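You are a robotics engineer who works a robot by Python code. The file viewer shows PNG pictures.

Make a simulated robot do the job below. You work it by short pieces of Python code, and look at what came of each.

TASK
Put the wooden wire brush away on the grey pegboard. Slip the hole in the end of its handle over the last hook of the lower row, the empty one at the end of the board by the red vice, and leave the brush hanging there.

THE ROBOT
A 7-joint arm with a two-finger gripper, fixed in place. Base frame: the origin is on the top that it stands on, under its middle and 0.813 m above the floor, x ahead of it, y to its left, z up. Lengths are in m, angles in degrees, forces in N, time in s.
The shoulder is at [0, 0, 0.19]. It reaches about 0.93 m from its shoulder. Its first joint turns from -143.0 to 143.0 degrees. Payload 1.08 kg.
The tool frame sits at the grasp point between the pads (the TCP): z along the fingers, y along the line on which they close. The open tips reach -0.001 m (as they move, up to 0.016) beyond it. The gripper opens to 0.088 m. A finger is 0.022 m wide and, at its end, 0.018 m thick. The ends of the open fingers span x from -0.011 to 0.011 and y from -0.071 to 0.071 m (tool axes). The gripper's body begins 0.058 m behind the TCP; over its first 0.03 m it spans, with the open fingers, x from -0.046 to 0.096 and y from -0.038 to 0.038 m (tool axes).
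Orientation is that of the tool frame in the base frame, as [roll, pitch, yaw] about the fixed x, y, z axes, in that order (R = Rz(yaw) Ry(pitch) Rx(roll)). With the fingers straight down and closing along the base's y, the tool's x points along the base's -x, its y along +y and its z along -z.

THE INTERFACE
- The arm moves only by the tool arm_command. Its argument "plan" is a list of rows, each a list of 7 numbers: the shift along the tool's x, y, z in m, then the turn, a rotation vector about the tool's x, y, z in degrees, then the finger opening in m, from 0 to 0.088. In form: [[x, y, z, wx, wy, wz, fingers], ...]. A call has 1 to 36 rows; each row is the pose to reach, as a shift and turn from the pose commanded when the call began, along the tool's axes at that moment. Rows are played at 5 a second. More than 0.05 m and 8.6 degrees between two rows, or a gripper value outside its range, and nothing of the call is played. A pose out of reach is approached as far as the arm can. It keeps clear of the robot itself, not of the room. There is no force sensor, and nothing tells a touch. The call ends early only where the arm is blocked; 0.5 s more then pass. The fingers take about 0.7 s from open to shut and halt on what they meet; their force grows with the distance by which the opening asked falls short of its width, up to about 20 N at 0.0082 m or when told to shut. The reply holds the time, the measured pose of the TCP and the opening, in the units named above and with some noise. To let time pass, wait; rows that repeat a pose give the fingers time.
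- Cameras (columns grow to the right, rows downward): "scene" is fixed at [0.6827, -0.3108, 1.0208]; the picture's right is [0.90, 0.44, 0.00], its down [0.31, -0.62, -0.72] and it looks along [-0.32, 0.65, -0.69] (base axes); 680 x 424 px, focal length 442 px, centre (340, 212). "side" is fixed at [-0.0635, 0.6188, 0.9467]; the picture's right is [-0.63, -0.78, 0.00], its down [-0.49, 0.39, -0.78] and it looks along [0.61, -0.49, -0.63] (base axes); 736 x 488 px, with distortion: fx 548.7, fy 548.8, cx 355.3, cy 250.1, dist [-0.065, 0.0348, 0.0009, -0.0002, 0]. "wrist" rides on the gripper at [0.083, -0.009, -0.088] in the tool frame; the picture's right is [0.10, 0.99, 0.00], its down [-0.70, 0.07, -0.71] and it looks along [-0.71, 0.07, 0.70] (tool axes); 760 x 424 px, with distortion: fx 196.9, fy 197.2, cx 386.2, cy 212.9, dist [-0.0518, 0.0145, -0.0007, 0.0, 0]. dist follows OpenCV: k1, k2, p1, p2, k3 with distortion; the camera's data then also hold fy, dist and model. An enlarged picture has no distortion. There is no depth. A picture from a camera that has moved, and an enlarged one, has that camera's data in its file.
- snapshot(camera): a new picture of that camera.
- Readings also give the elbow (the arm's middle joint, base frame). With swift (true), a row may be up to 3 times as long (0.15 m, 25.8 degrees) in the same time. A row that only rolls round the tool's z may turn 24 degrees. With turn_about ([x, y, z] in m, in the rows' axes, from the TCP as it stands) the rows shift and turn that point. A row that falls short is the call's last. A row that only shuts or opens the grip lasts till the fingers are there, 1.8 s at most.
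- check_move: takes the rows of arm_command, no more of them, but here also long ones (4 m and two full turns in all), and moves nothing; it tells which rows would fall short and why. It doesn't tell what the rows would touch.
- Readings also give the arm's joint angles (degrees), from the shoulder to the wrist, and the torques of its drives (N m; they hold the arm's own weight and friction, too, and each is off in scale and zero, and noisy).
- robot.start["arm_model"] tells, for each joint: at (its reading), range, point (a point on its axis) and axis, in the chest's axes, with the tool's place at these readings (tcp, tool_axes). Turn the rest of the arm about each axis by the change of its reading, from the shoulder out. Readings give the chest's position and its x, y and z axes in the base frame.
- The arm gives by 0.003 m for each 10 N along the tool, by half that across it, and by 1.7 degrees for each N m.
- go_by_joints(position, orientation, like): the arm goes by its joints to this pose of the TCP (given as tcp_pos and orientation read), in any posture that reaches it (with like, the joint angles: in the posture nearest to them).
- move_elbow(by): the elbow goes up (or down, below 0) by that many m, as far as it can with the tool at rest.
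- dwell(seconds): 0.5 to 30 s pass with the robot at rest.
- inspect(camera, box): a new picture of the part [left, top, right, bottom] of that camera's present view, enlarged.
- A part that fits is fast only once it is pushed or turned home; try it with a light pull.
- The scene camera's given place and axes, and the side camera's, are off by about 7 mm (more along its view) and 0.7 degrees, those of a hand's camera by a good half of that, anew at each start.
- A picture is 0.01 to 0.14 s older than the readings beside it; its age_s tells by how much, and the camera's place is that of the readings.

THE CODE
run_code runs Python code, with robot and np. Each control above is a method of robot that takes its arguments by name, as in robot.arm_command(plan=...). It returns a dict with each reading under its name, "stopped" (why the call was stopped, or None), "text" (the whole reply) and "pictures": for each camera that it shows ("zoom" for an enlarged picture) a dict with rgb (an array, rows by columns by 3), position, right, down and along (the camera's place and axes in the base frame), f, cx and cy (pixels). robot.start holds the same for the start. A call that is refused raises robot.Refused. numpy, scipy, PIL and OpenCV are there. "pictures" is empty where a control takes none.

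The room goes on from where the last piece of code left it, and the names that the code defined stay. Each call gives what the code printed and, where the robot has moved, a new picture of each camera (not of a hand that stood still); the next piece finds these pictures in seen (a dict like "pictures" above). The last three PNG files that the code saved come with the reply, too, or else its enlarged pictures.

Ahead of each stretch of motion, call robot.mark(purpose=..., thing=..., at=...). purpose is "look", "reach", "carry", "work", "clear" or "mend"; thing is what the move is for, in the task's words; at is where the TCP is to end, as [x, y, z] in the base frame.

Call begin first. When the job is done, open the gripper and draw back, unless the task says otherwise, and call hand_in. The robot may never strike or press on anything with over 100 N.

Request:
begin()

```text
The code runs in /workdir/runs/start0.
time_s: 0.0
tcp_pos: [0.2784, 0.0102, 0.4229]
orientation: [-180.0, 0.1, -180.0]
width: 0.088
joint angles: [-0.3, -1.3, -1.4, 23.3, 2.7, 30.3, 0.1]
joint torques: [-0.74, -3.84, 0.25, -2.53, 0.08, -0.02, 0.01]
elbow: [0.091, 0.0099, 0.6709]
chest position: [-0.0019, -0.0004, 0.2738]
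chest axes: [[1.0, 0.0, 0.0], [0.0, 1.0, 0.0], [0.0, 0.0, 1.0]]
at 0 s; pictures: scene, wrist, side
```

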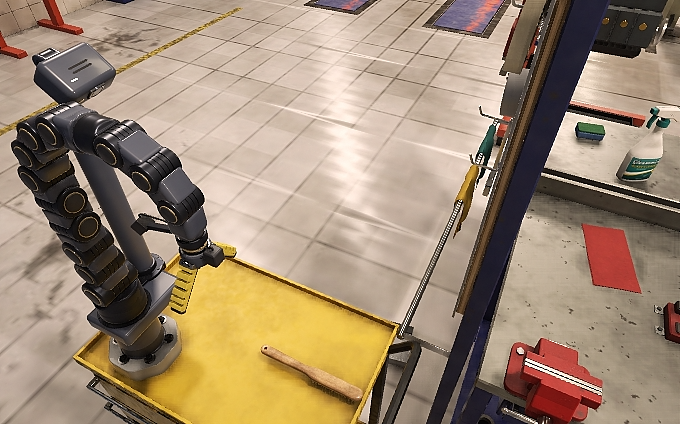

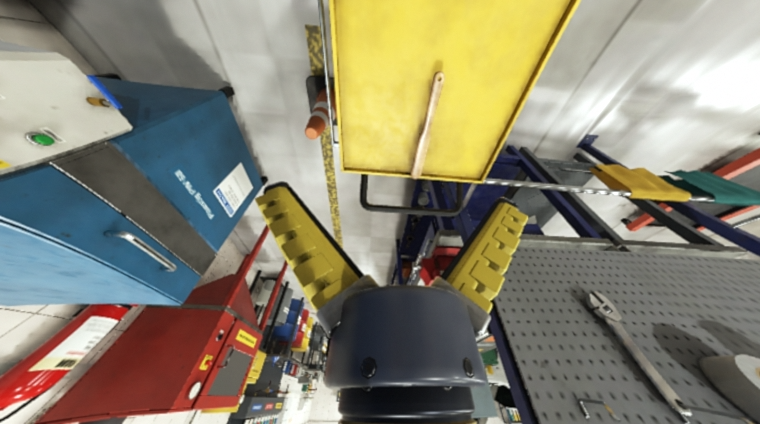

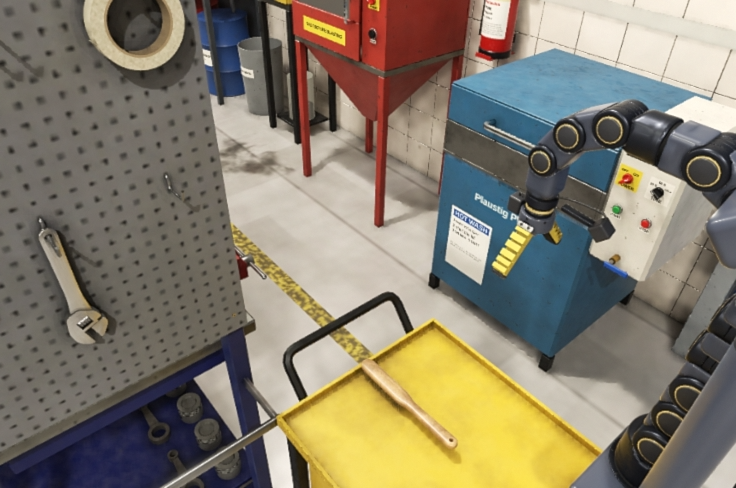

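```python
print(robot.start.keys())
for k,v in robot.start.items():
    if k not in('pictures',): print(k, v)
for k,p in robot.start['pictures'].items():
    print(k,{a:b for a,b in p.items() if a!='rgb'})
r1=robot.inspect(camera='side',box=[140,150,220,230])
r2=robot.inspect(camera='side',box=[345,345,475,465])
r3=robot.inspect(camera='scene',box=[250,325,380,415])
for r in (r1,r2,r3): print({a:b for a,b in r['pictures']['zoom'].items() if a!='rgb'}, r['pictures']['zoom']['rgb'].shape)
```

```text
dict_keys(['stopped', 'text', 'time_s', 'tcp_pos', 'orientation', 'width', 'joint angles', 'joint torques', 'elbow', 'chest position', 'chest axes', 'pictures', 'arm_model'])
stopped None
text time_s: 0.0
tcp_pos: [0.2784, 0.0102, 0.4229]
orientation: [-180.0, 0.1, -180.0]
width: 0.088
joint angles: [-0.3, -1.3, -1.4, 23.3, 2.7, 30.3, 0.1]
joint torques: [-0.74, -3.84, 0.25, -2.53, 0.08, -0.02, 0.01]
elbow: [0.091, 0.0099, 0.6709]
chest position: [-0.0019, -0.0004, 0.2738]
chest axes: [[1.0, 0.0, 0.0], [0.0, 1.0, 0.0], [0.0, 0.0, 1.0]]
time_s 0.0
tcp_pos [0.2784, 0.0102, 0.4229]
orientation [-180.0, 0.1, -180.0]
width 0.088
joint angles [-0.3, -1.3, -1.4, 23.3, 2.7, 30.3, 0.1]
joint torques [-0.74, -3.84, 0.25, -2.53, 0.08, -0.02, 0.01]
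elbow [0.091, 0.0099, 0.6709]
chest position [-0.0019, -0.0004, 0.2738]
chest axes [[1.0, 0.0, 0.0], [0.0, 1.0, 0.0], [0.0, 0.0, 1.0]]
arm_model {'at': [-0.26, -1.33, -1.36, 23.28, 2.71, 30.28, 0.12], 'range': [[-141.0, 141.0], [-24.0, 37.0], [-36.0, 36.0], [-17.0, 37.0], [-164.0, 164.0], [-39.0, 39.0], [-172.0, 172.0]], 'point': [[0.0, 0.0, -0.085], [-0.0039, 0.0, 0.1121], [-0.0117, 0.0013, 0.2239], [0.092, 0.0096, 0.3968], [0.1481, 0.0097, 0.3976], [0.2788, 0.01, 0.3224], [0.2788, 0.01, 0.2624]], 'axis': [[0.0, 0.0, -1.0], [-0.0138, 3.0, 0.0], [1.9952, 0.0092, 0.1388], [-0.0052, 3.9955, -0.1888], [0.9999, 0.002, 0.0149], [-0.0061, 3.0, 0.0], [0.0002, 0.0, -1.0]], 'slides': [False, False, False, False, False, False, False], 'tcp': [0.2789, 0.01, 0.1475], 'tool_axes': [[-1.0, 0.0, -0.0002], [0.0, 1.0, 0.0], [0.0002, 0.0, -1.0]]}
scene {'position': array([ 0.6827, -0.3108,  1.0208]), 'right': array([0.8967, 0.4427, 0.    ]), 'down': array([ 0.3053, -0.6183, -0.7242]), 'along': array([-0.3206,  0.6494, -0.6896]), 'f': 441.5, 'cx': 340.0, 'cy': 212.0, 'age_s': 0.078}
wrist {'position': array([1.959e-01, 5.000e-04, 5.105e-01]), 'right': array([-0.1033,  0.9946,  0.0019]), 'down': array([0.7019, 0.0715, 0.7087]), 'along': array([ 0.7047,  0.0745, -0.7055]), 'f': 196.9, 'cx': 386.2, 'cy': 212.9, 'fy': 197.2, 'dist': array([-0.0518,  0.0145, -0.0007,  0.    ,  0.    ]), 'model': 'radial', 'age_s': 0.024}
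side {'position': array([-0.0635,  0.6188,  0.9467]), 'right': array([-0.6287, -0.7777,  0.    ]), 'down': array([-0.4861,  0.393 , -0.7806]), 'along': array([ 0.607 , -0.4907, -0.6251]), 'f': 548.7, 'cx': 355.3, 'cy': 250.1, 'fy': 548.8, 'dist': array([-0.065 ,  0.0348,  0.0009, -0.0002,  0.    ]), 'model': 'radial', 'age_s': 0.054}
{'position': array([-0.0635,  0.6188,  0.9467]), 'right': array([-0.6287, -0.7777,  0.    ]), 'down': array([-0.4861,  0.393 , -0.7806]), 'along': array([ 0.607 , -0.4907, -0.6251]), 'f': 3288.2, 'cx': 1427.2, 'cy': 607.3, 'age_s': 0.054} (486, 736, 3)
{'position': array([-0.0635,  0.6188,  0.9467]), 'right': array([-0.6287, -0.7777,  0.    ]), 'down': array([-0.4861,  0.393 , -0.7806]), 'along': array([ 0.607 , -0.4907, -0.6251]), 'f': 2183.7, 'cx': 147.6, 'cy': -378.2, 'age_s': 0.054} (486, 736, 3)
{'position': array([ 0.6827, -0.3108,  1.0208]), 'right': array([0.8967, 0.4427, 0.    ]), 'down': array([ 0.3053, -0.6183, -0.7242]), 'along': array([-0.3206,  0.6494, -0.6896]), 'f': 2079.8, 'cx': 457.8, 'cy': -532.4, 'age_s': 0.078} (424, 680, 3)
at 0 s; pictures: 002_zoom.png, 003_zoom.png, 004_zoom.png
```

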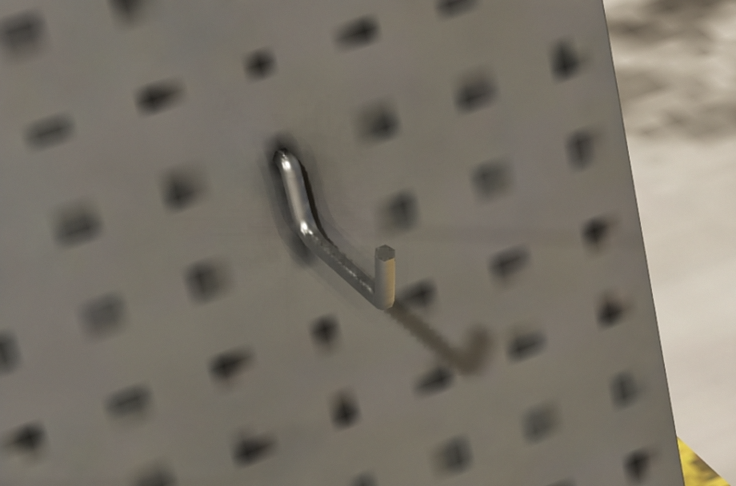

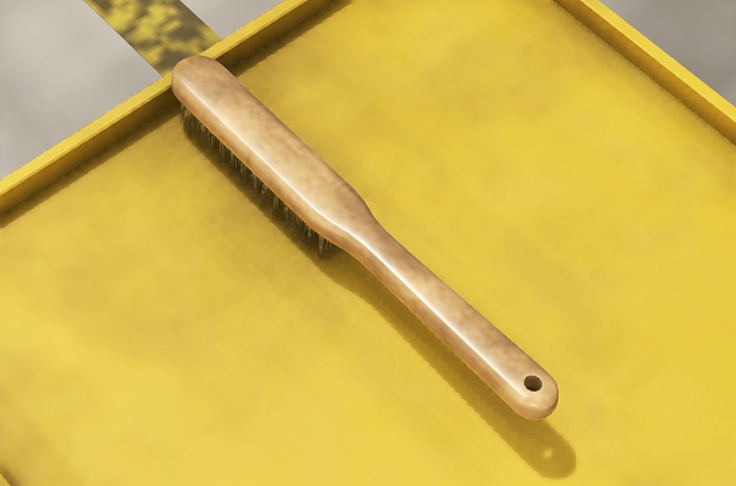

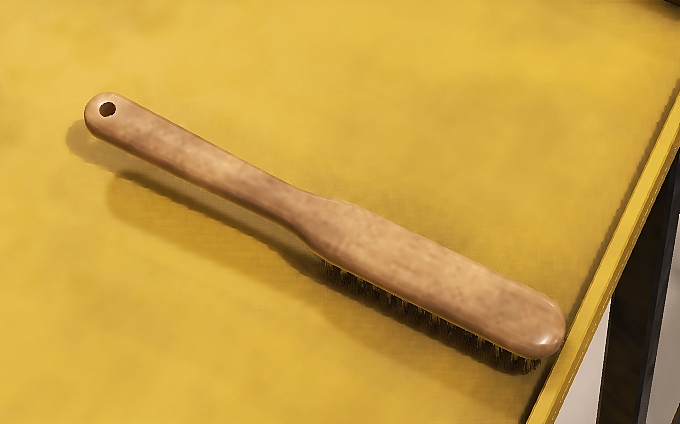

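```python
import cv2
from PIL import Image
from scipy.spatial.transform import Rotation as Rot
Z={}
def zoom(cam,box,name):
    r=robot.inspect(camera=cam,box=box); p=r['pictures']['zoom']; Z[name]=p
    Image.fromarray(p['rgb']).save(name+'.png'); 
    print(name,{a:(np.round(b,4).tolist() if isinstance(b,np.ndarray) else b) for a,b in p.items() if a!='rgb'},p['rgb'].shape)
    return p
Z['side_hook0']=r1['pictures']['zoom'];Z['side_brush0']=r2['pictures']['zoom'];Z['scene_brush0']=r3['pictures']['zoom']
zoom('scene',[440,125,550,195],'scene_hook0')
zoom('wrist',[545,365,665,424],'wrist_hook0')
zoom('wrist',[350,60,500,190],'wrist_brush0')
```

```text
scene_hook0 {'position': [0.6827, -0.3108, 1.0208], 'right': [0.8967, 0.4427, 0.0], 'down': [0.3053, -0.6183, -0.7242], 'along': [-0.3206, 0.6494, -0.6896], 'f': 2674.0, 'cx': -598.9, 'cy': 527.0, 'age_s': 0.078} (424, 680, 3)
wrist_hook0 {'position': [0.1959, 0.0005, 0.5105], 'right': [-0.1033, 0.9946, 0.0019], 'down': [0.7019, 0.0715, 0.7087], 'along': [0.7047, 0.0745, -0.7055], 'f': 1226.1, 'cx': -1035.0, 'cy': -968.9, 'age_s': 0.024} (422, 760, 3)
wrist_brush0 {'position': [0.1959, 0.0005, 0.5105], 'right': [-0.1033, 0.9946, 0.0019], 'down': [0.7019, 0.0715, 0.7087], 'along': [0.7047, 0.0745, -0.7055], 'f': 613.3, 'cx': 253.9, 'cy': 492.7, 'age_s': 0.024} (422, 760, 3)
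at 0 s; pictures: scene_hook0.png, wrist_hook0.png, wrist_brush0.png
```

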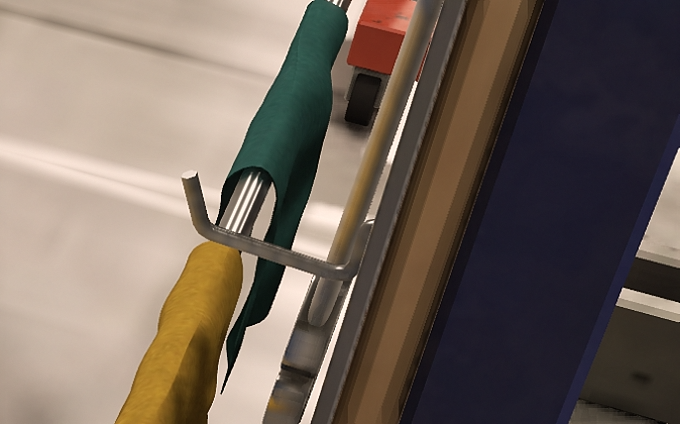

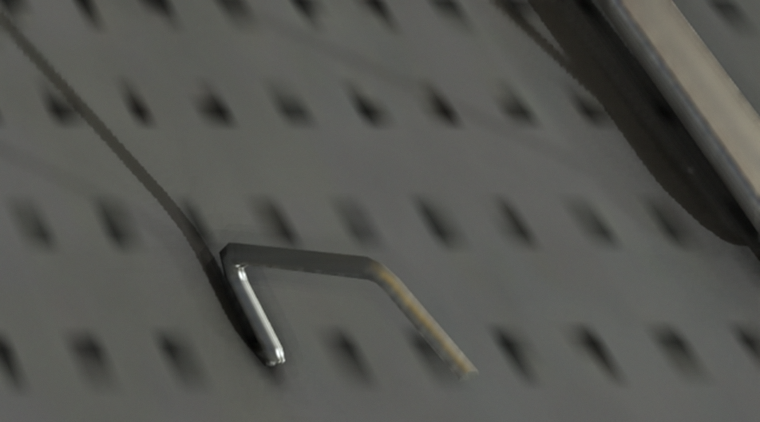

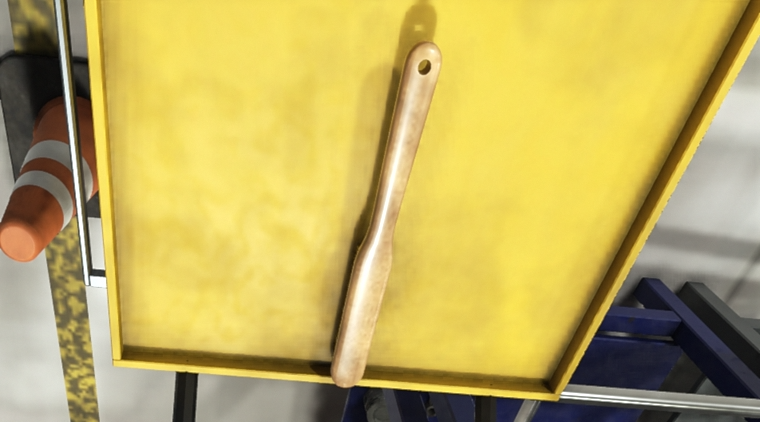

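```python
def ray(p,uv):
    u,v=uv
    if 'dist' in p and p.get('dist') is not None:
        K=np.array([[p['f'],0,p['cx']],[0,p.get('fy',p['f']),p['cy']],[0,0,1.]])
        x,y=cv2.undistortPoints(np.array([[[u,v]]],float),K,np.array(p['dist'],float))[0,0]
    else:
        x,y=(u-p['cx'])/p['f'],(v-p['cy'])/p['f']
    d=p['right']*x+p['down']*y+p['along']
    return np.array(p['position']),d/np.linalg.norm(d)
def proj(p,X):
    X=np.array(X)-p['position']; c=np.array([X@p['right'],X@p['down'],X@p['along']])
    if 'dist' in p and p.get('dist') is not None:
        K=np.array([[p['f'],0,p['cx']],[0,p.get('fy',p['f']),p['cy']],[0,0,1.]])
        return cv2.projectPoints(c[None],np.zeros(3),np.zeros(3),K,np.array(p['dist'],float))[0][0,0]
    return np.array([p['cx']+p['f']*c[0]/c[2],p['cy']+p['f']*c[1]/c[2]])
def tri(obs,show=True):
    A=np.zeros((3,3));b=np.zeros(3);rs=[]
    for n,uv in obs:
        o,d=ray(Z[n] if isinstance(n,str) else n,uv);M=np.eye(3)-np.outer(d,d);A+=M;b+=M@o;rs.append((o,d,M))
    X=np.linalg.solve(A,b)
    if show: print(np.round(X,4),'res mm',[np.round(1000*(M@(o-X)),1).tolist() for o,d,M in rs])
    return X
def onz(n,uv,z):
    o,d=ray(Z[n] if isinstance(n,str) else n,uv); return o+d*(z-o[2])/d[2]
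F={'hole':[('side_brush0',(533,383)),('scene_brush0',(107.5,109)),('wrist_brush0',(425,67))],
'tip':[('side_hook0',(385,253)),('scene_hook0',(190,175)),('wrist_hook0',(470,372))],
'bend':[('side_hook0',(384,302)),('scene_hook0',(205,230)),('wrist_hook0',(374,268))],
'root':[('side_hook0',(306,232)),('scene_hook0',(345,273)),('wrist_hook0',(232,254))],
'headend':[('side_brush0',(186,62)),('scene_brush0',(560,334)),('wrist_brush0',(345,385))]}
for k,o in F.items():
    print(k); tri(o)
    for i in range(3): tri([o[j] for j in range(3) if j!=i])
```

```text
hole
[0.2713 0.1155 0.0256] res mm [[0.3, -0.5, 0.4], [-1.1, -6.5, -2.3], [0.7, 7.0, 1.9]]
[0.2707 0.1169 0.0217] res mm [[-1.9, -6.5, -2.0], [1.9, 6.5, 2.0]]
[0.2696 0.1202 0.0352] res mm [[-1.2, -0.3, -0.3], [1.2, 0.3, 0.3]]
[0.2715 0.111  0.0216] res mm [[1.8, 1.5, -0.1], [-1.8, -1.5, 0.1]]
tip
[0.5977 0.4022 0.5306] res mm [[-1.1, -3.7, 0.2], [5.4, -0.4, -1.4], [-4.3, 4.1, 1.2]]
[0.6003 0.4091 0.5288] res mm [[2.2, -2.0, -3.2], [-2.2, 2.0, 3.2]]
[0.5899 0.4013 0.533 ] res mm [[0.7, -0.8, 1.5], [-0.7, 0.8, -1.5]]
[0.6021 0.3982 0.5295] res mm [[-1.3, -1.1, -1.4], [1.3, 1.1, 1.4]]
bend
[0.6066 0.4019 0.5126] res mm [[-1.1, -3.4, -0.0], [5.1, -0.6, -1.5], [-3.9, 3.9, 1.5]]
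[0.6091 0.4081 0.511 ] res mm [[2.1, -2.1, -3.2], [-2.1, 2.1, 3.2]]
[0.599  0.401  0.5153] res mm [[0.6, -0.6, 1.2], [-0.6, 0.6, -1.2]]
[0.6107 0.3982 0.5113] res mm [[-1.2, -1.1, -1.3], [1.2, 1.1, 1.3]]
root
[0.6503 0.4028 0.5105] res mm [[-0.9, -3.8, 0.4], [5.2, -0.9, -1.5], [-4.3, 4.7, 1.1]]
[0.6531 0.4097 0.5083] res mm [[2.1, -2.3, -3.3], [-2.1, 2.3, 3.3]]
[0.6417 0.402  0.5134] res mm [[0.8, -0.9, 1.7], [-0.8, 0.9, -1.7]]
[0.6545 0.3986 0.5095] res mm [[-1.0, -0.9, -1.2], [1.0, 0.9, 1.2]]
headend
[0.53   0.1158 0.0168] res mm [[-1.8, -2.2, 0.1], [1.0, -6.5, -2.9], [0.8, 8.8, 2.8]]
[0.5319 0.1182 0.0131] res mm [[-1.4, -7.3, -2.8], [1.4, 7.3, 2.8]]
[0.5204 0.1213 0.0321] res mm [[-1.3, 0.1, -0.9], [1.3, -0.1, 0.9]]
[0.531  0.1105 0.0118] res mm [[0.4, 0.3, 0.1], [-0.4, -0.3, -0.1]]
at 0 s; pictures: none, as the robot has not moved
```

```python
def RM(o): return Rot.from_euler('xyz',o,degrees=True).as_matrix()
def rx(a): return Rot.from_euler('x',a,degrees=True).as_matrix()
def ry(a): return Rot.from_euler('y',a,degrees=True).as_matrix()
def rz(a): return Rot.from_euler('z',a,degrees=True).as_matrix()
R0=np.diag([-1.,1,-1])
cmd={'p':np.array([0.2787,0.0101,0.4227]),'R':R0.copy(),'w':0.088}
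def rows(poses,base=None):
    b=base or cmd
    return [list(map(float,np.r_[b['R'].T@(np.array(p)-b['p']),Rot.from_matrix(b['R'].T@R).as_rotvec(degrees=True),w])) for p,R,w in poses]
# reach test: pick, lift and turn, thread, upright
for alpha in (0,15):
  for sgn in (1,-1):
    Rg=ry(alpha)@R0
    P=[([0.35,0.118,0.12],Rg,0.06),([0.35,0.118,0.027],Rg,0.06),([0.35,0.118,0.15],Rg,0.02)]
    for s in (0.25,0.5,0.75,1):
        P.append(([0.35+0.13*s,0.118+0.28*s,0.15+0.37*s],ry(-27*s)@rz(sgn*180*s)@Rg,0.02))
    for th in (27,45,65,90):
        Rb=ry(-th)@rz(180)
        P.append((np.array([0.61,0.4,0.515])+Rb@np.array([0.08,0,0]),Rb@Rg,0.02))
    P.append(([0.5,0.4,0.43],Rb@Rg,0.06))
    print(alpha,sgn,np.round(Rg[:,2],2),robot.check_move(plan=rows(P))['text'])
zoom('side',[0,0,240,160],'side_top')
zoom('scene',[440,0,620,200],'scene_top')
```

```text
0 1 [ 0.  0. -1.] would fall short: row 7, 8, 9, 10 (row 7: joint 6 at its end (1 is at the shoulder); short by 0.104 m and 39.0 degrees; another posture of the arm reaches the last pose)
0 -1 [ 0.  0. -1.] would fall short: row 7, 8, 9, 10, 11, 12 (row 7: joint 6, 7 at its end (1 is at the shoulder); short by 0.102 m and 39.0 degrees; another posture of the arm reaches the last pose)
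15 1 [-0.26  0.   -0.97] would fall short: row 7, 8, 9 (row 7: joint 6 at its end (1 is at the shoulder); short by 0.07 m and 26.0 degrees; another posture of the arm reaches the last pose)
15 -1 [-0.26  0.   -0.97] would fall short: row 7, 8, 9, 10, 11, 12 (row 7: joint 7 at its end (1 is at the shoulder); short by 0.118 m and 45.0 degrees; another posture of the arm reaches the last pose)
side_top {'position': [-0.0635, 0.6188, 0.9467], 'right': [-0.6287, -0.7777, 0.0], 'down': [-0.4861, 0.393, -0.7806], 'along': [0.607, -0.4907, -0.6251], 'f': 1596.8, 'cx': 1068.4, 'cy': 749.7, 'age_s': 0.054} (486, 736, 3)
scene_top {'position': [0.6827, -0.3108, 1.0208], 'right': [0.8967, 0.4427, 0.0], 'down': [0.3053, -0.6183, -0.7242], 'along': [-0.3206, 0.6494, -0.6896], 'f': 935.9, 'cx': -40.8, 'cy': 449.4, 'age_s': 0.078} (424, 680, 3)
at 0 s; pictures: scene, wrist, side, side_top.png, scene_top.png
```

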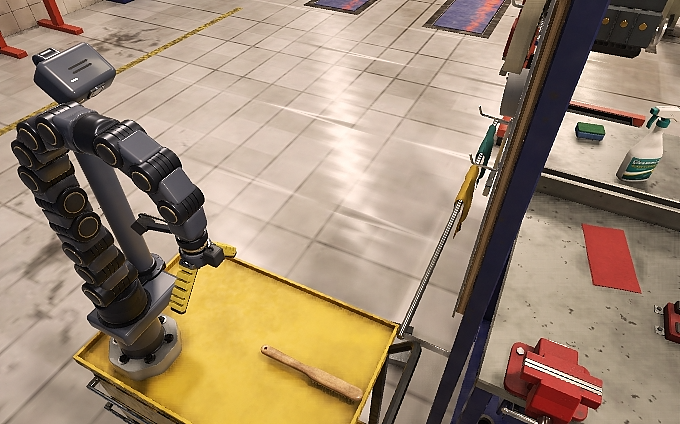

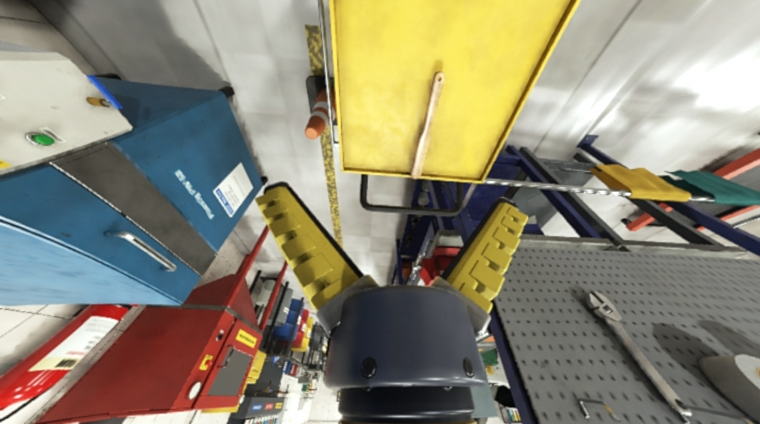

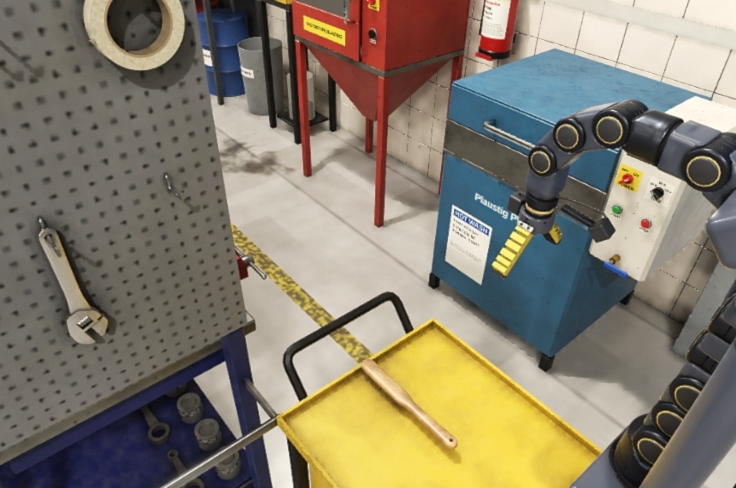

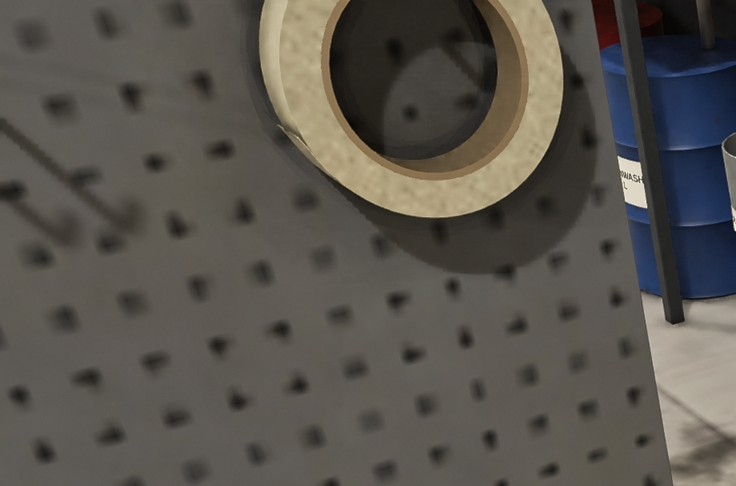

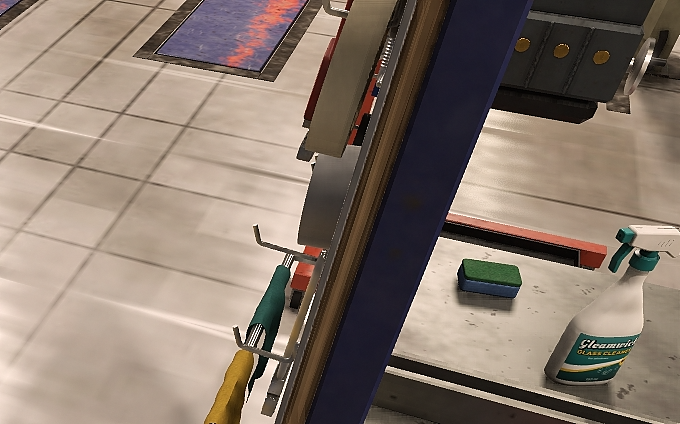

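```python
from scipy.optimize import least_squares
def T(R=np.eye(3),p=(0,0,0)):
    M=np.eye(4);M[:3,:3]=R;M[:3,3]=p;return M
def _r(ax,a):
    c,s=np.cos(np.radians(a)),np.sin(np.radians(a))
    return {'x':np.array([[1,0,0],[0,c,-s],[0,s,c]]),'y':np.array([[c,0,s],[0,1,0],[-s,0,c]]),'z':np.array([[c,-s,0],[s,c,0],[0,0,1]])}[ax]
def fk(q,pts=False):
    R=_r('z',-q[0]);p=np.array([0,0,0.275]);L=[p.copy()]
    for ax,a,l in [('y',q[1],.056)]*3+[('x',q[2],.056)]*2+[('y',q[3],.056)]*4+[('z',q[4],.054)]+[('y',q[5],.056)]*2+[('y',q[5],.06),('z',q[6],.115)]:
        R=R@_r(ax,a);p=p+R[:,2]*l;L.append(p.copy())
    return (p,R,np.array(L)) if pts else (p,R)
q0=np.array(robot.start['arm_model']['at']);p,R,L=fk(q0,True);print(np.round(p,4),np.round(R,3));print(np.round(L-[0,0,.275],4))
lim=np.array(robot.start['arm_model']['range'])
def ik(p,R,q,reg=1e-4):
    qs=np.array(q,float)
    def f(x):
        a,B=fk(x);return np.r_[a-p,0.2*Rot.from_matrix(B.T@R).as_rotvec(),reg*(x-qs)*np.array([1,3,4,4,1,3,1])/57]
    s=least_squares(f,np.clip(qs,lim[:,0]+.01,lim[:,1]-.01),bounds=(lim[:,0],lim[:,1]))
    return s.x,np.linalg.norm(s.fun[:3]),np.degrees(np.linalg.norm(s.fun[3:6])/0.2)
tip=np.array([0.598,0.402,0.531]);bend=np.array([0.607,0.402,0.513])
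for alpha in (0,15,25,35,45):
  Rg=ry(alpha)@R0;Lg=0.09
  q,e,ea=ik(np.array([0.27+Lg,0.118,0.027]),Rg,q0);print('alpha',alpha,'pick',np.round(q),round(e,4),round(ea,1))
  for sw in (0,30,60):
    q=np.array([-35,10,0,10,0,20,150.]);out=[]
    for th,h,s in ((27,tip+0.025*np.array([-.45,0,.89]),sw),(27,tip,sw),(55,bend,sw*0.5),(88,bend+[0.012,0,0],0)):
        Rb=ry(-th)@rz(180+s)
        q,e,ea=ik(h+Rb@np.array([Lg,0,0]),Rb@Rg,q);out.append((np.round(q).astype(int).tolist(),round(e*1000),round(ea)))
    print('   sw',sw,out)
```

```text
[0.279  0.0099 0.4222] [[-1.     0.     0.001]
 [ 0.     1.    -0.   ]
 [-0.001 -0.    -1.   ]]
[[ 0.      0.      0.    ]
 [-0.0013 -0.      0.056 ]
 [-0.0039 -0.      0.1119]
 [-0.0078 -0.      0.1678]
 [-0.0117  0.0013  0.2236]
 [-0.0156  0.0039  0.2794]
 [ 0.0029  0.0064  0.3322]
 [ 0.0408  0.0084  0.3734]
 [ 0.0919  0.0096  0.3963]
 [ 0.1479  0.0097  0.3972]
 [ 0.2019  0.0098  0.398 ]
 [ 0.2506  0.0099  0.3705]
 [ 0.2789  0.0099  0.3222]
 [ 0.2789  0.0099  0.2622]
 [ 0.279   0.0099  0.1472]]
alpha 0 pick [-17.  18.  -3.  27.  11.   5.  10.] 0.0 0.0
   sw 0 [([3, 6, -23, 14, 64, 16, 172], 79, 38), ([-1, 7, -22, 14, 60, 15, 172], 76, 37), ([-9, 10, -23, 17, 59, 3, 172], 51, 27), ([-30, 24, -11, 5, 97, -17, 92], 0, 0)]
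   sw 30 [([-50, 21, 4, -7, -23, 36, 172], 37, 12), ([-49, 22, 4, -7, -22, 36, 172], 34, 11), ([-78, 28, 23, -11, -21, 28, 172], 20, 12), ([-91, 28, 36, -2, 1, 3, 172], 24, 20)]
   sw 60 [([-35, 20, -1, -5, -16, 35, 147], 40, 12), ([-35, 21, -1, -5, -16, 34, 147], 38, 12), ([-59, 28, 10, -12, -32, 31, 172], 2, 1), ([-91, 28, 36, -2, 1, 3, 172], 24, 20)]
alpha 15 pick [-14.  21.  -2.  23.  10.  14.   9.] 0.0 0.0
   sw 0 [([4, 4, -28, 15, 70, 12, 172], 67, 32), ([0, 6, -26, 16, 66, 11, 172], 64, 32), ([-30, 19, -14, 6, 131, -20, 71], 0, 0), ([-22, 26, -17, 5, 76, -19, 109], 0, 0)]
   sw 30 [([-54, 22, 7, -7, -24, 34, 172], 13, 4), ([-54, 23, 7, -8, -23, 33, 172], 10, 3), ([-94, 28, 34, -9, -17, 20, 172], 13, 10), ([-72, 28, 18, 1, 65, -13, 108], 0, 0)]
   sw 60 [([-33, 20, 0, -5, -6, 33, 147], 18, 6), ([-32, 20, 0, -5, -6, 32, 146], 16, 5), ([-73, 34, 24, -17, -12, 28, 169], 0, 0), ([-73, 29, 18, 1, 67, -13, 106], 0, 0)]
alpha 25 pick [-12.  23.  -2.  19.   9.  20.   9.] 0.0 0.0
   sw 0 [([3, 4, -30, 16, 72, 9, 172], 59, 29), ([-2, 6, -28, 16, 68, 8, 172], 56, 29), ([-27, 18, -17, 9, 117, -18, 89], 0, 0), ([-23, 28, -16, 4, 60, -21, 117], 0, 0)]
   sw 30 [([-70, 20, 15, -5, -30, 29, 172], 0, 0), ([-73, 21, 17, -5, -29, 28, 171], 0, 0), ([-96, 29, 36, -8, -14, 16, 172], 12, 10), ([-69, 31, 16, 0, 55, -14, 119], 0, 0)]
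   sw 60 [([-30, 20, 0, -4, 1, 31, 145], 4, 1), ([-30, 20, 0, -5, 1, 31, 145], 1, 0), ([-83, 37, 36, -16, 5, 23, 172], 0, 0), ([-69, 32, 17, -2, 61, -13, 115], 0, 0)]
alpha 35 pick [-11.  25.  -2.  15.   9.  26.  10.] 0.0 0.0
   sw 0 [([-1, 4, -31, 17, 73, 6, 172], 52, 26), ([-5, 6, -29, 17, 69, 4, 172], 50, 26), ([-24, 19, -20, 10, 102, -18, 106], 0, 0), ([-28, 31, -11, 2, 45, -21, 123], 0, 0)]
   sw 30 [([1, 8, -23, 11, 36, 13, 172], 14, 7), ([0, 9, -23, 12, 35, 12, 172], 14, 7), ([-24, 15, -18, 16, 89, -13, 114], 0, 0), ([-30, 30, -10, 3, 44, -22, 125], 0, 0)]
   sw 60 [([-29, 14, 1, 6, 8, 21, 139], 0, 0), ([-29, 14, 1, 7, 9, 19, 137], 0, 0), ([-39, 13, -1, 20, 48, -11, 117], 0, 0), ([-42, 29, -1, 5, 41, -22, 132], 0, 0)]
alpha 45 pick [-11.  28.  -1.  10.   9.  32.  10.] 0.0 0.0
   sw 0 [([-62, 16, 4, 9, 110, -20, 69], 0, 0), ([-61, 16, 4, 9, 108, -19, 73], 0, 0), ([-54, 19, 2, 15, 59, -21, 127], 0, 0), ([-41, 34, -1, -1, 33, -21, 131], 5, 1)]
   sw 30 [([6, 6, -28, 12, 47, 9, 172], 7, 3), ([4, 7, -28, 13, 45, 7, 172], 6, 3), ([-15, 15, -26, 16, 80, -15, 130], 0, 0), ([-41, 34, -1, -1, 33, -21, 131], 5, 1)]
   sw 60 [([-30, 12, 3, 11, 19, 15, 126], 0, 0), ([-30, 12, 4, 11, 21, 13, 123], 0, 0), ([-41, 13, 2, 22, 23, -15, 134], 0, 0), ([-41, 34, -1, -1, 33, -21, 131], 5, 1)]
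at 0 s; pictures: none, as the robot has not moved
```

```python
def margin(q): return np.min(np.minimum(q-lim[:,0],lim[:,1]-q)*np.array([1,3,2,4,1,3,1]))
for alpha in (15,25,30,35,40):
  Rg=ry(alpha)@R0;Lg=0.09
  for sw,j7 in ((-20,-120),(0,-145),(15,-160),(50,160),(65,145),(80,130)):
    q=np.array([-35,15,0,5,0,25,j7],float);out=[]
    for th,h,s in ((27,tip+0.02*np.array([-.45,0,.89]),sw),(27,bend,sw),(45,bend,sw),(65,bend,sw*.6),(88,bend+[0.012,0,0],0)):
        Rb=ry(-th)@rz(180+s)
        q,e,ea=ik(h+Rb@np.array([Lg,0,0]),Rb@Rg,q);out.append((np.round(q).astype(int).tolist(),round(e*1000),round(ea)))
    print(alpha,'sw',sw,out[0],out[2],out[4],max(o[1] for o in out))
```

```text
15 sw -20 ([-50, 22, -2, -4, -34, 31, -123], 39, 12) ([-50, 25, -2, -4, -47, 27, -114], 14, 4) ([-36, 24, -8, 8, -113, 19, -61], 0, 0) 39
15 sw 0 ([-47, 21, -2, -4, -30, 32, -144], 21, 6) ([-44, 20, -4, 3, -43, 23, -126], 0, 0) ([-33, 24, -9, 8, -111, 19, -63], 0, 0) 21
15 sw 15 ([-44, 21, -2, -4, -25, 32, -161], 12, 4) ([-46, 31, -1, -16, -38, 32, -172], 0, 0) ([-31, 37, -12, -11, -92, 16, -114], 0, 0) 12
15 sw 50 ([-35, 20, -1, -5, -10, 33, 158], 12, 4) ([-28, 30, -8, -17, -25, 35, 150], 0, 0) ([-16, 33, -21, -5, 77, -18, 83], 0, 0) 12
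15 sw 65 ([-31, 20, 0, -5, -5, 32, 141], 21, 6) ([-34, 28, 0, -14, -14, 34, 134], 0, 0) ([-73, 29, 19, 0, 71, -12, 103], 0, 0) 21
15 sw 80 ([-29, 20, 0, -5, 0, 32, 125], 34, 10) ([-30, 21, 0, -4, -8, 28, 122], 3, 1) ([-71, 28, 17, 2, 62, -13, 111], 0, 0) 34
25 sw -20 ([-52, 22, -2, -4, -44, 30, -121], 31, 9) ([-52, 26, -2, -3, -59, 26, -108], 9, 2) ([-36, 26, -7, 7, -126, 21, -53], 0, 0) 31
25 sw 0 ([-49, 22, -2, -4, -37, 30, -142], 8, 2) ([-44, 18, -5, 9, -58, 18, -106], 0, 0) ([-33, 26, -9, 7, -125, 21, -55], 0, 0) 8
25 sw 15 ([-43, 17, -2, 2, -28, 26, -154], 0, 0) ([-38, 15, -7, 13, -56, 14, -116], 0, 0) ([-31, 27, -10, 7, -124, 21, -56], 0, 0) 0
25 sw 50 ([-33, 16, 0, 2, -5, 26, 158], 0, 0) ([-30, 12, -3, 14, -21, 9, 171], 0, 0) ([-43, 26, -2, 8, 50, -21, 129], 0, 0) 0
25 sw 65 ([-29, 20, 0, -4, 3, 31, 140], 8, 2) ([-9, 30, -16, -17, -13, 33, 137], 0, 0) ([-55, 37, 8, -10, 83, -13, 87], 0, 0) 13
25 sw 80 ([-26, 20, 1, -4, 10, 31, 124], 25, 7) ([-27, 26, 0, -11, 4, 31, 118], 0, 0) ([-69, 33, 17, -3, 63, -13, 112], 0, 0) 25
30 sw -20 ([-53, 23, -2, -4, -49, 29, -119], 27, 8) ([-53, 26, -2, -3, -65, 25, -105], 7, 2) ([-36, 27, -6, 6, -132, 22, -51], 0, 0) 27
30 sw 0 ([-50, 22, -2, -4, -41, 29, -141], 1, 0) ([-44, 17, -6, 11, -67, 17, -96], 0, 0) ([-34, 28, -8, 6, -131, 22, -52], 0, 0) 1
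30 sw 15 ([-42, 15, -4, 6, -31, 22, -146], 0, 0) ([-35, 14, -9, 14, -65, 12, -103], 0, 0) ([-30, 28, -10, 5, -130, 22, -55], 0, 0) 0
30 sw 50 ([-33, 14, 0, 6, -3, 21, 157], 0, 0) ([-28, 12, -4, 16, -17, 5, 170], 0, 0) ([-41, 27, -3, 7, 46, -21, 131], 0, 0) 0
30 sw 65 ([-28, 20, 0, -4, 8, 30, 138], 1, 0) ([-29, 13, 0, 12, 4, 10, 129], 0, 0) ([-43, 27, -1, 7, 45, -21, 131], 0, 0) 1
30 sw 80 ([-24, 20, 1, -4, 15, 30, 122], 20, 6) ([-25, 27, 1, -13, 10, 32, 117], 0, 0) ([-64, 34, 14, -3, 57, -14, 118], 0, 0) 20
35 sw -20 ([-54, 23, -2, -3, -54, 29, -117], 24, 7) ([-53, 27, -2, -3, -71, 25, -101], 5, 1) ([-37, 29, -5, 4, -138, 22, -50], 0, 0) 24
35 sw 0 ([-47, 18, -4, 3, -44, 25, -128], 0, 0) ([-41, 17, -8, 12, -75, 17, -86], 0, 0) ([-33, 30, -7, 4, -137, 22, -52], 0, 0) 0
35 sw 15 ([-40, 13, -5, 9, -35, 18, -139], 0, 0) ([-32, 14, -12, 16, -76, 11, -88], 0, 0) ([-31, 30, -9, 3, -136, 22, -54], 0, 0) 0
35 sw 50 ([-32, 12, 0, 10, 0, 17, 155], 0, 0) ([-26, 11, -5, 17, -7, 2, 161], 0, 0) ([-39, 29, -3, 5, 42, -22, 131], 0, 0) 0
35 sw 65 ([-28, 16, 1, 3, 12, 24, 133], 0, 0) ([-30, 12, 3, 14, 13, 8, 116], 0, 0) ([-45, 29, 1, 5, 40, -21, 133], 0, 0) 0
35 sw 80 ([-23, 20, 1, -4, 20, 30, 121], 16, 5) ([-23, 28, 1, -15, 17, 32, 117], 0, 0) ([-57, 34, 10, -3, 48, -16, 123], 0, 0) 25
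40 sw -20 ([-55, 24, -2, -3, -59, 28, -115], 20, 6) ([-54, 27, -2, -3, -77, 25, -97], 4, 1) ([-41, 33, -1, -1, -141, 20, -53], 0, 0) 20
40 sw 0 ([-46, 17, -5, 6, -49, 22, -119], 0, 0) ([-40, 17, -10, 13, -82, 17, -77], 0, 0) ([-41, 33, -1, -1, -141, 20, -53], 0, 0) 0
40 sw 15 ([-39, 12, -7, 12, -40, 15, -131], 0, 0) ([-30, 14, -14, 17, -88, 11, -73], 0, 0) ([-41, 33, -1, -1, -141, 20, -53], 0, 0) 0
40 sw 50 ([-32, 11, 1, 12, 3, 13, 151], 0, 0) ([-31, 11, 0, 19, 2, -1, 143], 0, 0) ([-41, 33, -1, -1, 39, -20, 127], 0, 0) 0
40 sw 65 ([-28, 14, 2, 6, 17, 20, 128], 0, 0) ([-33, 12, 6, 15, 26, 6, 98], 0, 0) ([-41, 33, -1, -1, 39, -20, 127], 0, 0) 0
40 sw 80 ([-21, 20, 1, -4, 26, 29, 119], 12, 3) ([-21, 29, 1, -15, 24, 31, 116], 0, 0) ([-42, 33, -1, -1, 39, -20, 127], 0, 0) 32
at 0 s; pictures: none, as the robot has not moved
```

```python
zoom('wrist',[240,165,545,335],'wrist_fing0')
zoom('side',[470,185,630,290],'side_fing0')
zoom('scene',[120,205,260,325],'scene_fing0')
for Lg in (0.12,0.15):
 for alpha in (0,10,20):
  Rg=ry(alpha)@R0
  for sw,j7 in ((15,-160),(45,165),(55,155)):
    q=np.array([-35,15,0,5,0,25,j7],float);out=[]
    for th,h,s in ((27,tip+0.02*np.array([-.45,0,.89]),sw),(27,bend,sw),(45,bend,sw),(65,bend,sw*.6),(88,bend+[0.012,0,0],0)):
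        Rb=ry(-th)@rz(180+s)
        q,e,ea=ik(h+Rb@np.array([Lg,0,0]),Rb@Rg,q);out.append((np.round(q).astype(int).tolist(),round(e*1000),round(ea)))
    print(Lg,alpha,'sw',sw,out[0],out[2],out[4],max(o[1] for o in out))
```

```text
wrist_fing0 {'position': [0.1959, 0.0005, 0.5105], 'right': [-0.1033, 0.9946, 0.0019], 'down': [0.7019, 0.0715, 0.7087], 'along': [0.7047, 0.0745, -0.7055], 'f': 470.6, 'cx': 363.8, 'cy': 117.4, 'age_s': 0.024} (422, 760, 3)
side_fing0 {'position': [-0.0635, 0.6188, 0.9467], 'right': [-0.6287, -0.7777, 0.0], 'down': [-0.4861, 0.393, -0.7806], 'along': [0.607, -0.4907, -0.6251], 'f': 2461.8, 'cx': -516.1, 'cy': 301.1, 'age_s': 0.054} (486, 736, 3)
scene_fing0 {'position': [0.6827, -0.3108, 1.0208], 'right': [0.8967, 0.4427, 0.0], 'down': [0.3053, -0.6183, -0.7242], 'along': [-0.3206, 0.6494, -0.6896], 'f': 1559.8, 'cx': 870.0, 'cy': 24.7, 'age_s': 0.078} (424, 680, 3)
0.12 0 sw 15 ([-43, 20, -1, -5, -20, 37, -161], 24, 7) ([-42, 19, -3, 3, -29, 26, -150], 0, 0) ([-34, 23, -9, 7, -90, 17, -78], 0, 0) 24
0.12 0 sw 45 ([-37, 20, -1, -5, -17, 37, 163], 23, 7) ([-40, 28, -1, -13, -30, 37, 156], 0, 0) ([-91, 29, 36, -1, 4, 1, 172], 22, 20) 23
0.12 0 sw 55 ([-35, 20, -1, -5, -16, 36, 152], 26, 8) ([-37, 26, -1, -12, -28, 36, 146], 0, 0) ([-91, 29, 36, -1, 4, 1, 172], 22, 20) 26
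0.12 10 sw 15 ([-45, 20, -2, -5, -24, 35, -161], 8, 2) ([-41, 15, -4, 10, -37, 19, -136], 0, 0) ([-33, 24, -10, 8, -107, 18, -63], 0, 0) 8
0.12 10 sw 45 ([-36, 20, -1, -5, -14, 35, 163], 6, 2) ([-13, 31, -21, -17, -39, 36, 158], 0, 0) ([-14, 34, -23, -5, 80, -19, 80], 0, 0) 7
0.12 10 sw 55 ([-33, 19, -1, -5, -10, 35, 151], 10, 3) ([-16, 30, -16, -17, -30, 37, 146], 0, 0) ([-13, 33, -23, -5, 80, -19, 81], 0, 0) 10
0.12 20 sw 15 ([-43, 15, -3, 5, -25, 26, -151], 0, 0) ([-39, 14, -7, 14, -51, 14, -117], 0, 0) ([-31, 26, -11, 8, -119, 21, -55], 0, 0) 0
0.12 20 sw 45 ([-34, 14, -1, 6, -9, 25, 167], 0, 0) ([-8, 10, -20, 14, 10, 10, 172], 0, 0) ([-29, 26, -12, 7, 62, -21, 124], 0, 0) 0
0.12 20 sw 55 ([-32, 15, 0, 2, -4, 28, 152], 0, 0) ([-29, 11, -2, 15, -17, 10, 162], 0, 0) ([-43, 26, -2, 9, 54, -20, 129], 0, 0) 0
0.15 0 sw 15 ([-45, 20, -2, -5, -20, 38, -160], 11, 3) ([-42, 16, -4, 9, -30, 22, -142], 0, 0) ([-34, 24, -9, 8, -95, 17, -71], 0, 0) 11
0.15 0 sw 45 ([-36, 19, -1, -5, -17, 38, 163], 10, 3) ([-9, 29, -23, -15, -39, 39, 162], 0, 0) ([-39, 37, 3, -17, -14, 20, 172], 40, 32) 40
0.15 0 sw 55 ([-33, 19, -1, -5, -16, 38, 150], 14, 4) ([-12, 28, -19, -15, -34, 39, 149], 0, 0) ([-39, 37, 3, -17, -14, 20, 172], 40, 32) 40
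0.15 10 sw 15 ([-45, 16, -2, 2, -22, 31, -154], 0, 0) ([-41, 13, -5, 14, -40, 17, -128], 0, 0) ([-33, 25, -10, 9, -110, 19, -59], 0, 0) 0
0.15 10 sw 45 ([-35, 14, -1, 4, -12, 30, 166], 0, 0) ([4, 9, -26, 10, 20, 16, 172], 0, 0) ([-20, 27, -19, 6, 77, -20, 112], 0, 0) 22
0.15 10 sw 55 ([-32, 17, 0, -1, -10, 34, 151], 0, 0) ([-30, 11, -2, 14, -21, 15, 165], 0, 0) ([-20, 27, -19, 6, 77, -20, 112], 0, 0) 18
0.15 20 sw 15 ([-43, 12, -4, 10, -25, 23, -145], 0, 0) ([-38, 12, -9, 17, -54, 12, -107], 0, 0) ([-30, 27, -12, 8, -121, 22, -53], 0, 0) 0
0.15 20 sw 45 ([-33, 10, -1, 11, -9, 21, 167], 0, 0) ([-17, 9, -15, 18, 3, 7, 172], 0, 0) ([-32, 27, -10, 8, 58, -22, 129], 0, 0) 0
0.15 20 sw 55 ([-30, 12, 0, 8, -4, 24, 151], 0, 0) ([-27, 9, -3, 18, -16, 8, 161], 0, 0) ([-41, 27, -3, 9, 53, -21, 132], 0, 0) 0
at 0 s; pictures: wrist_fing0.png, side_fing0.png, scene_fing0.png
```

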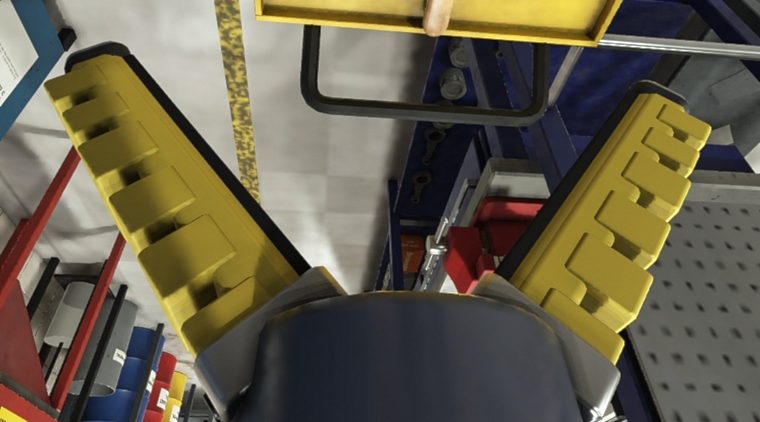

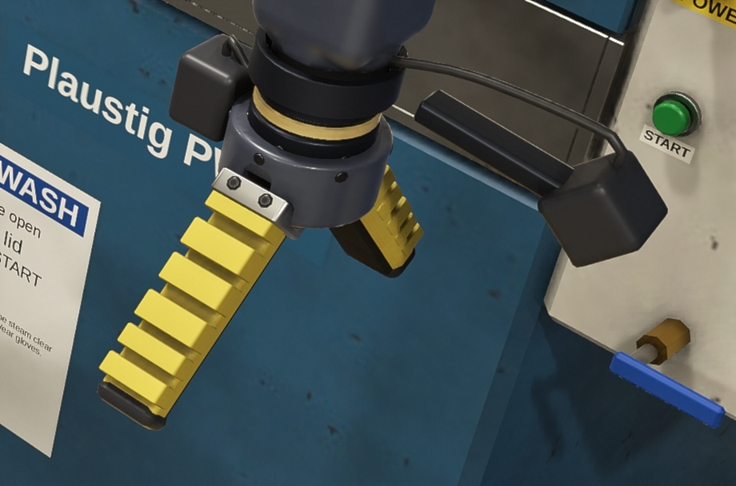

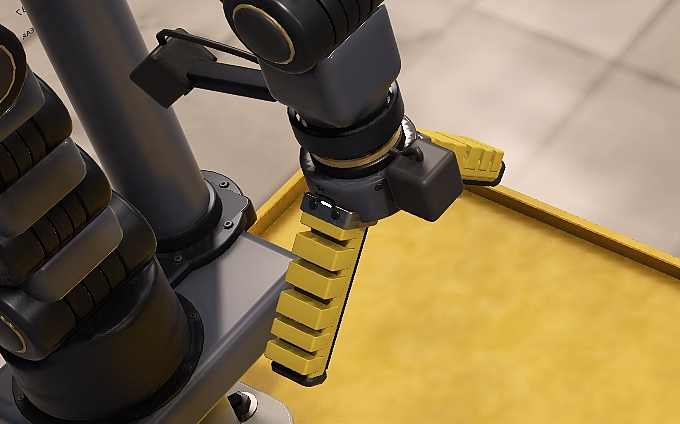

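```python
def intool(n,uv,axis,val,b=None):
    b=b or cmd
    o,d=ray(Z[n] if isinstance(n,str) else n,uv);o=b['R'].T@(o-b['p']);d=b['R'].T@d
    return o+d*(val-o[axis])/d[axis]
for uv in [(312,270),(128,52),(494,273),(636,85),(45,82),(712,125),(197,352),(622,345)]:
    print(uv,np.round(intool('wrist_fing0',uv,0,0.01),4))
zoom('side',[430,425,470,457],'side_end0')
zoom('scene',[252,338,296,366],'scene_end0')
zoom('wrist',[418,62,460,98],'wrist_end0')
```

```text
(312, 270) [ 0.01   -0.0105 -0.0511]
(128, 52) [ 0.01   -0.0575  0.0011]
(494, 273) [ 0.01    0.0203 -0.0501]
(636, 85) [0.01   0.0691 0.0041]
(45, 82) [ 0.01   -0.0706 -0.0111]
(712, 125) [ 0.01    0.0828 -0.009 ]
(197, 352) [ 0.01   -0.0258 -0.0643]
(622, 345) [ 0.01    0.0387 -0.0611]
side_end0 {'position': [-0.0635, 0.6188, 0.9467], 'right': [-0.6287, -0.7777, 0.0], 'down': [-0.4861, 0.393, -0.7806], 'along': [0.607, -0.4907, -0.6251], 'f': 8092.1, 'cx': -1041.9, 'cy': -2595.5, 'age_s': 0.054} (486, 736, 3)
scene_end0 {'position': [0.6827, -0.3108, 1.0208], 'right': [0.8967, 0.4427, 0.0], 'down': [0.3053, -0.6183, -0.7242], 'along': [-0.3206, 0.6494, -0.6896], 'f': 6685.0, 'cx': 1339.4, 'cy': -1908.0, 'age_s': 0.078} (424, 680, 3)
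wrist_end0 {'position': [0.1959, 0.0005, 0.5105], 'right': [-0.1033, 0.9946, 0.0019], 'down': [0.7019, 0.0715, 0.7087], 'along': [0.7047, 0.0745, -0.7055], 'f': 2146.8, 'cx': -211.2, 'cy': 1692.2, 'age_s': 0.024} (422, 760, 3)
at 0 s; pictures: side_end0.png, scene_end0.png, wrist_end0.png
```

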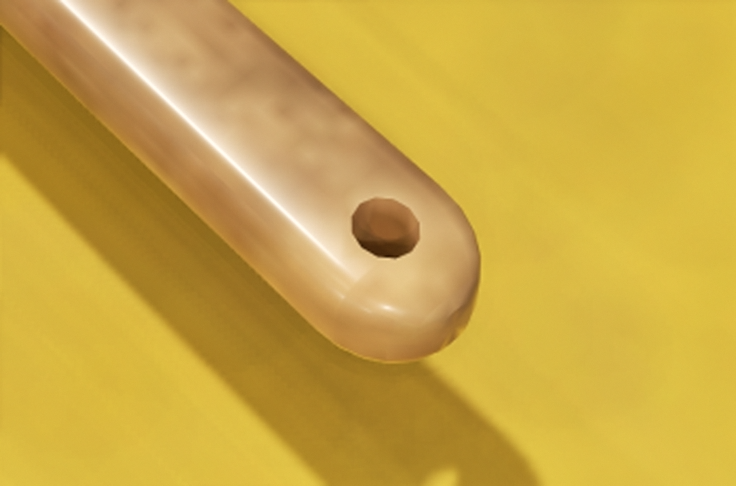

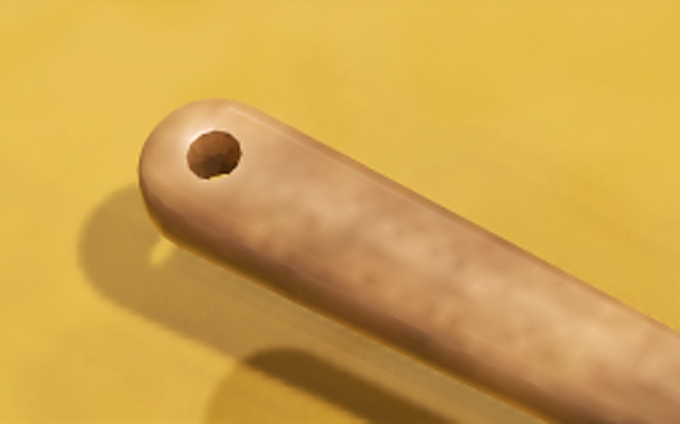

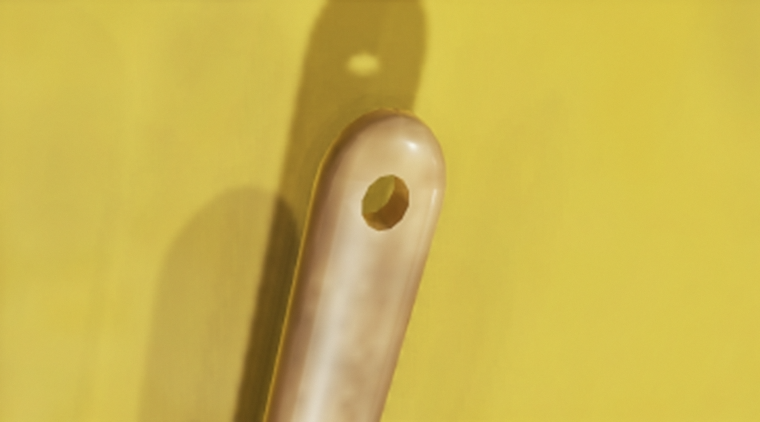

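```python
zoom('side',[158,168,200,204],'side_hook1')
zoom('scene',[464,148,508,176],'scene_hook1')
zoom('wrist',[572,392,630,424],'wrist_hook1')
```

```text
side_hook1 {'position': [-0.0635, 0.6188, 0.9467], 'right': [-0.6287, -0.7777, 0.0], 'down': [-0.4861, 0.393, -0.7806], 'along': [0.607, -0.4907, -0.6251], 'f': 7294.2, 'cx': 2729.1, 'cy': 1102.9, 'age_s': 0.054} (486, 736, 3)
scene_hook1 {'position': [0.6827, -0.3108, 1.0208], 'right': [0.8967, 0.4427, 0.0], 'down': [0.3053, -0.6183, -0.7242], 'along': [-0.3206, 0.6494, -0.6896], 'f': 6685.0, 'cx': -1870.9, 'cy': 969.1, 'age_s': 0.078} (424, 680, 3)
wrist_hook1 {'position': [0.1959, 0.0005, 0.5105], 'right': [-0.1033, 0.9946, 0.0019], 'down': [0.7019, 0.0715, 0.7087], 'along': [0.7047, 0.0745, -0.7055], 'f': 2198.8, 'cx': -2121.7, 'cy': -2064.2, 'age_s': 0.024} (422, 760, 3)
at 0 s; pictures: side_hook1.png, scene_hook1.png, wrist_hook1.png
```

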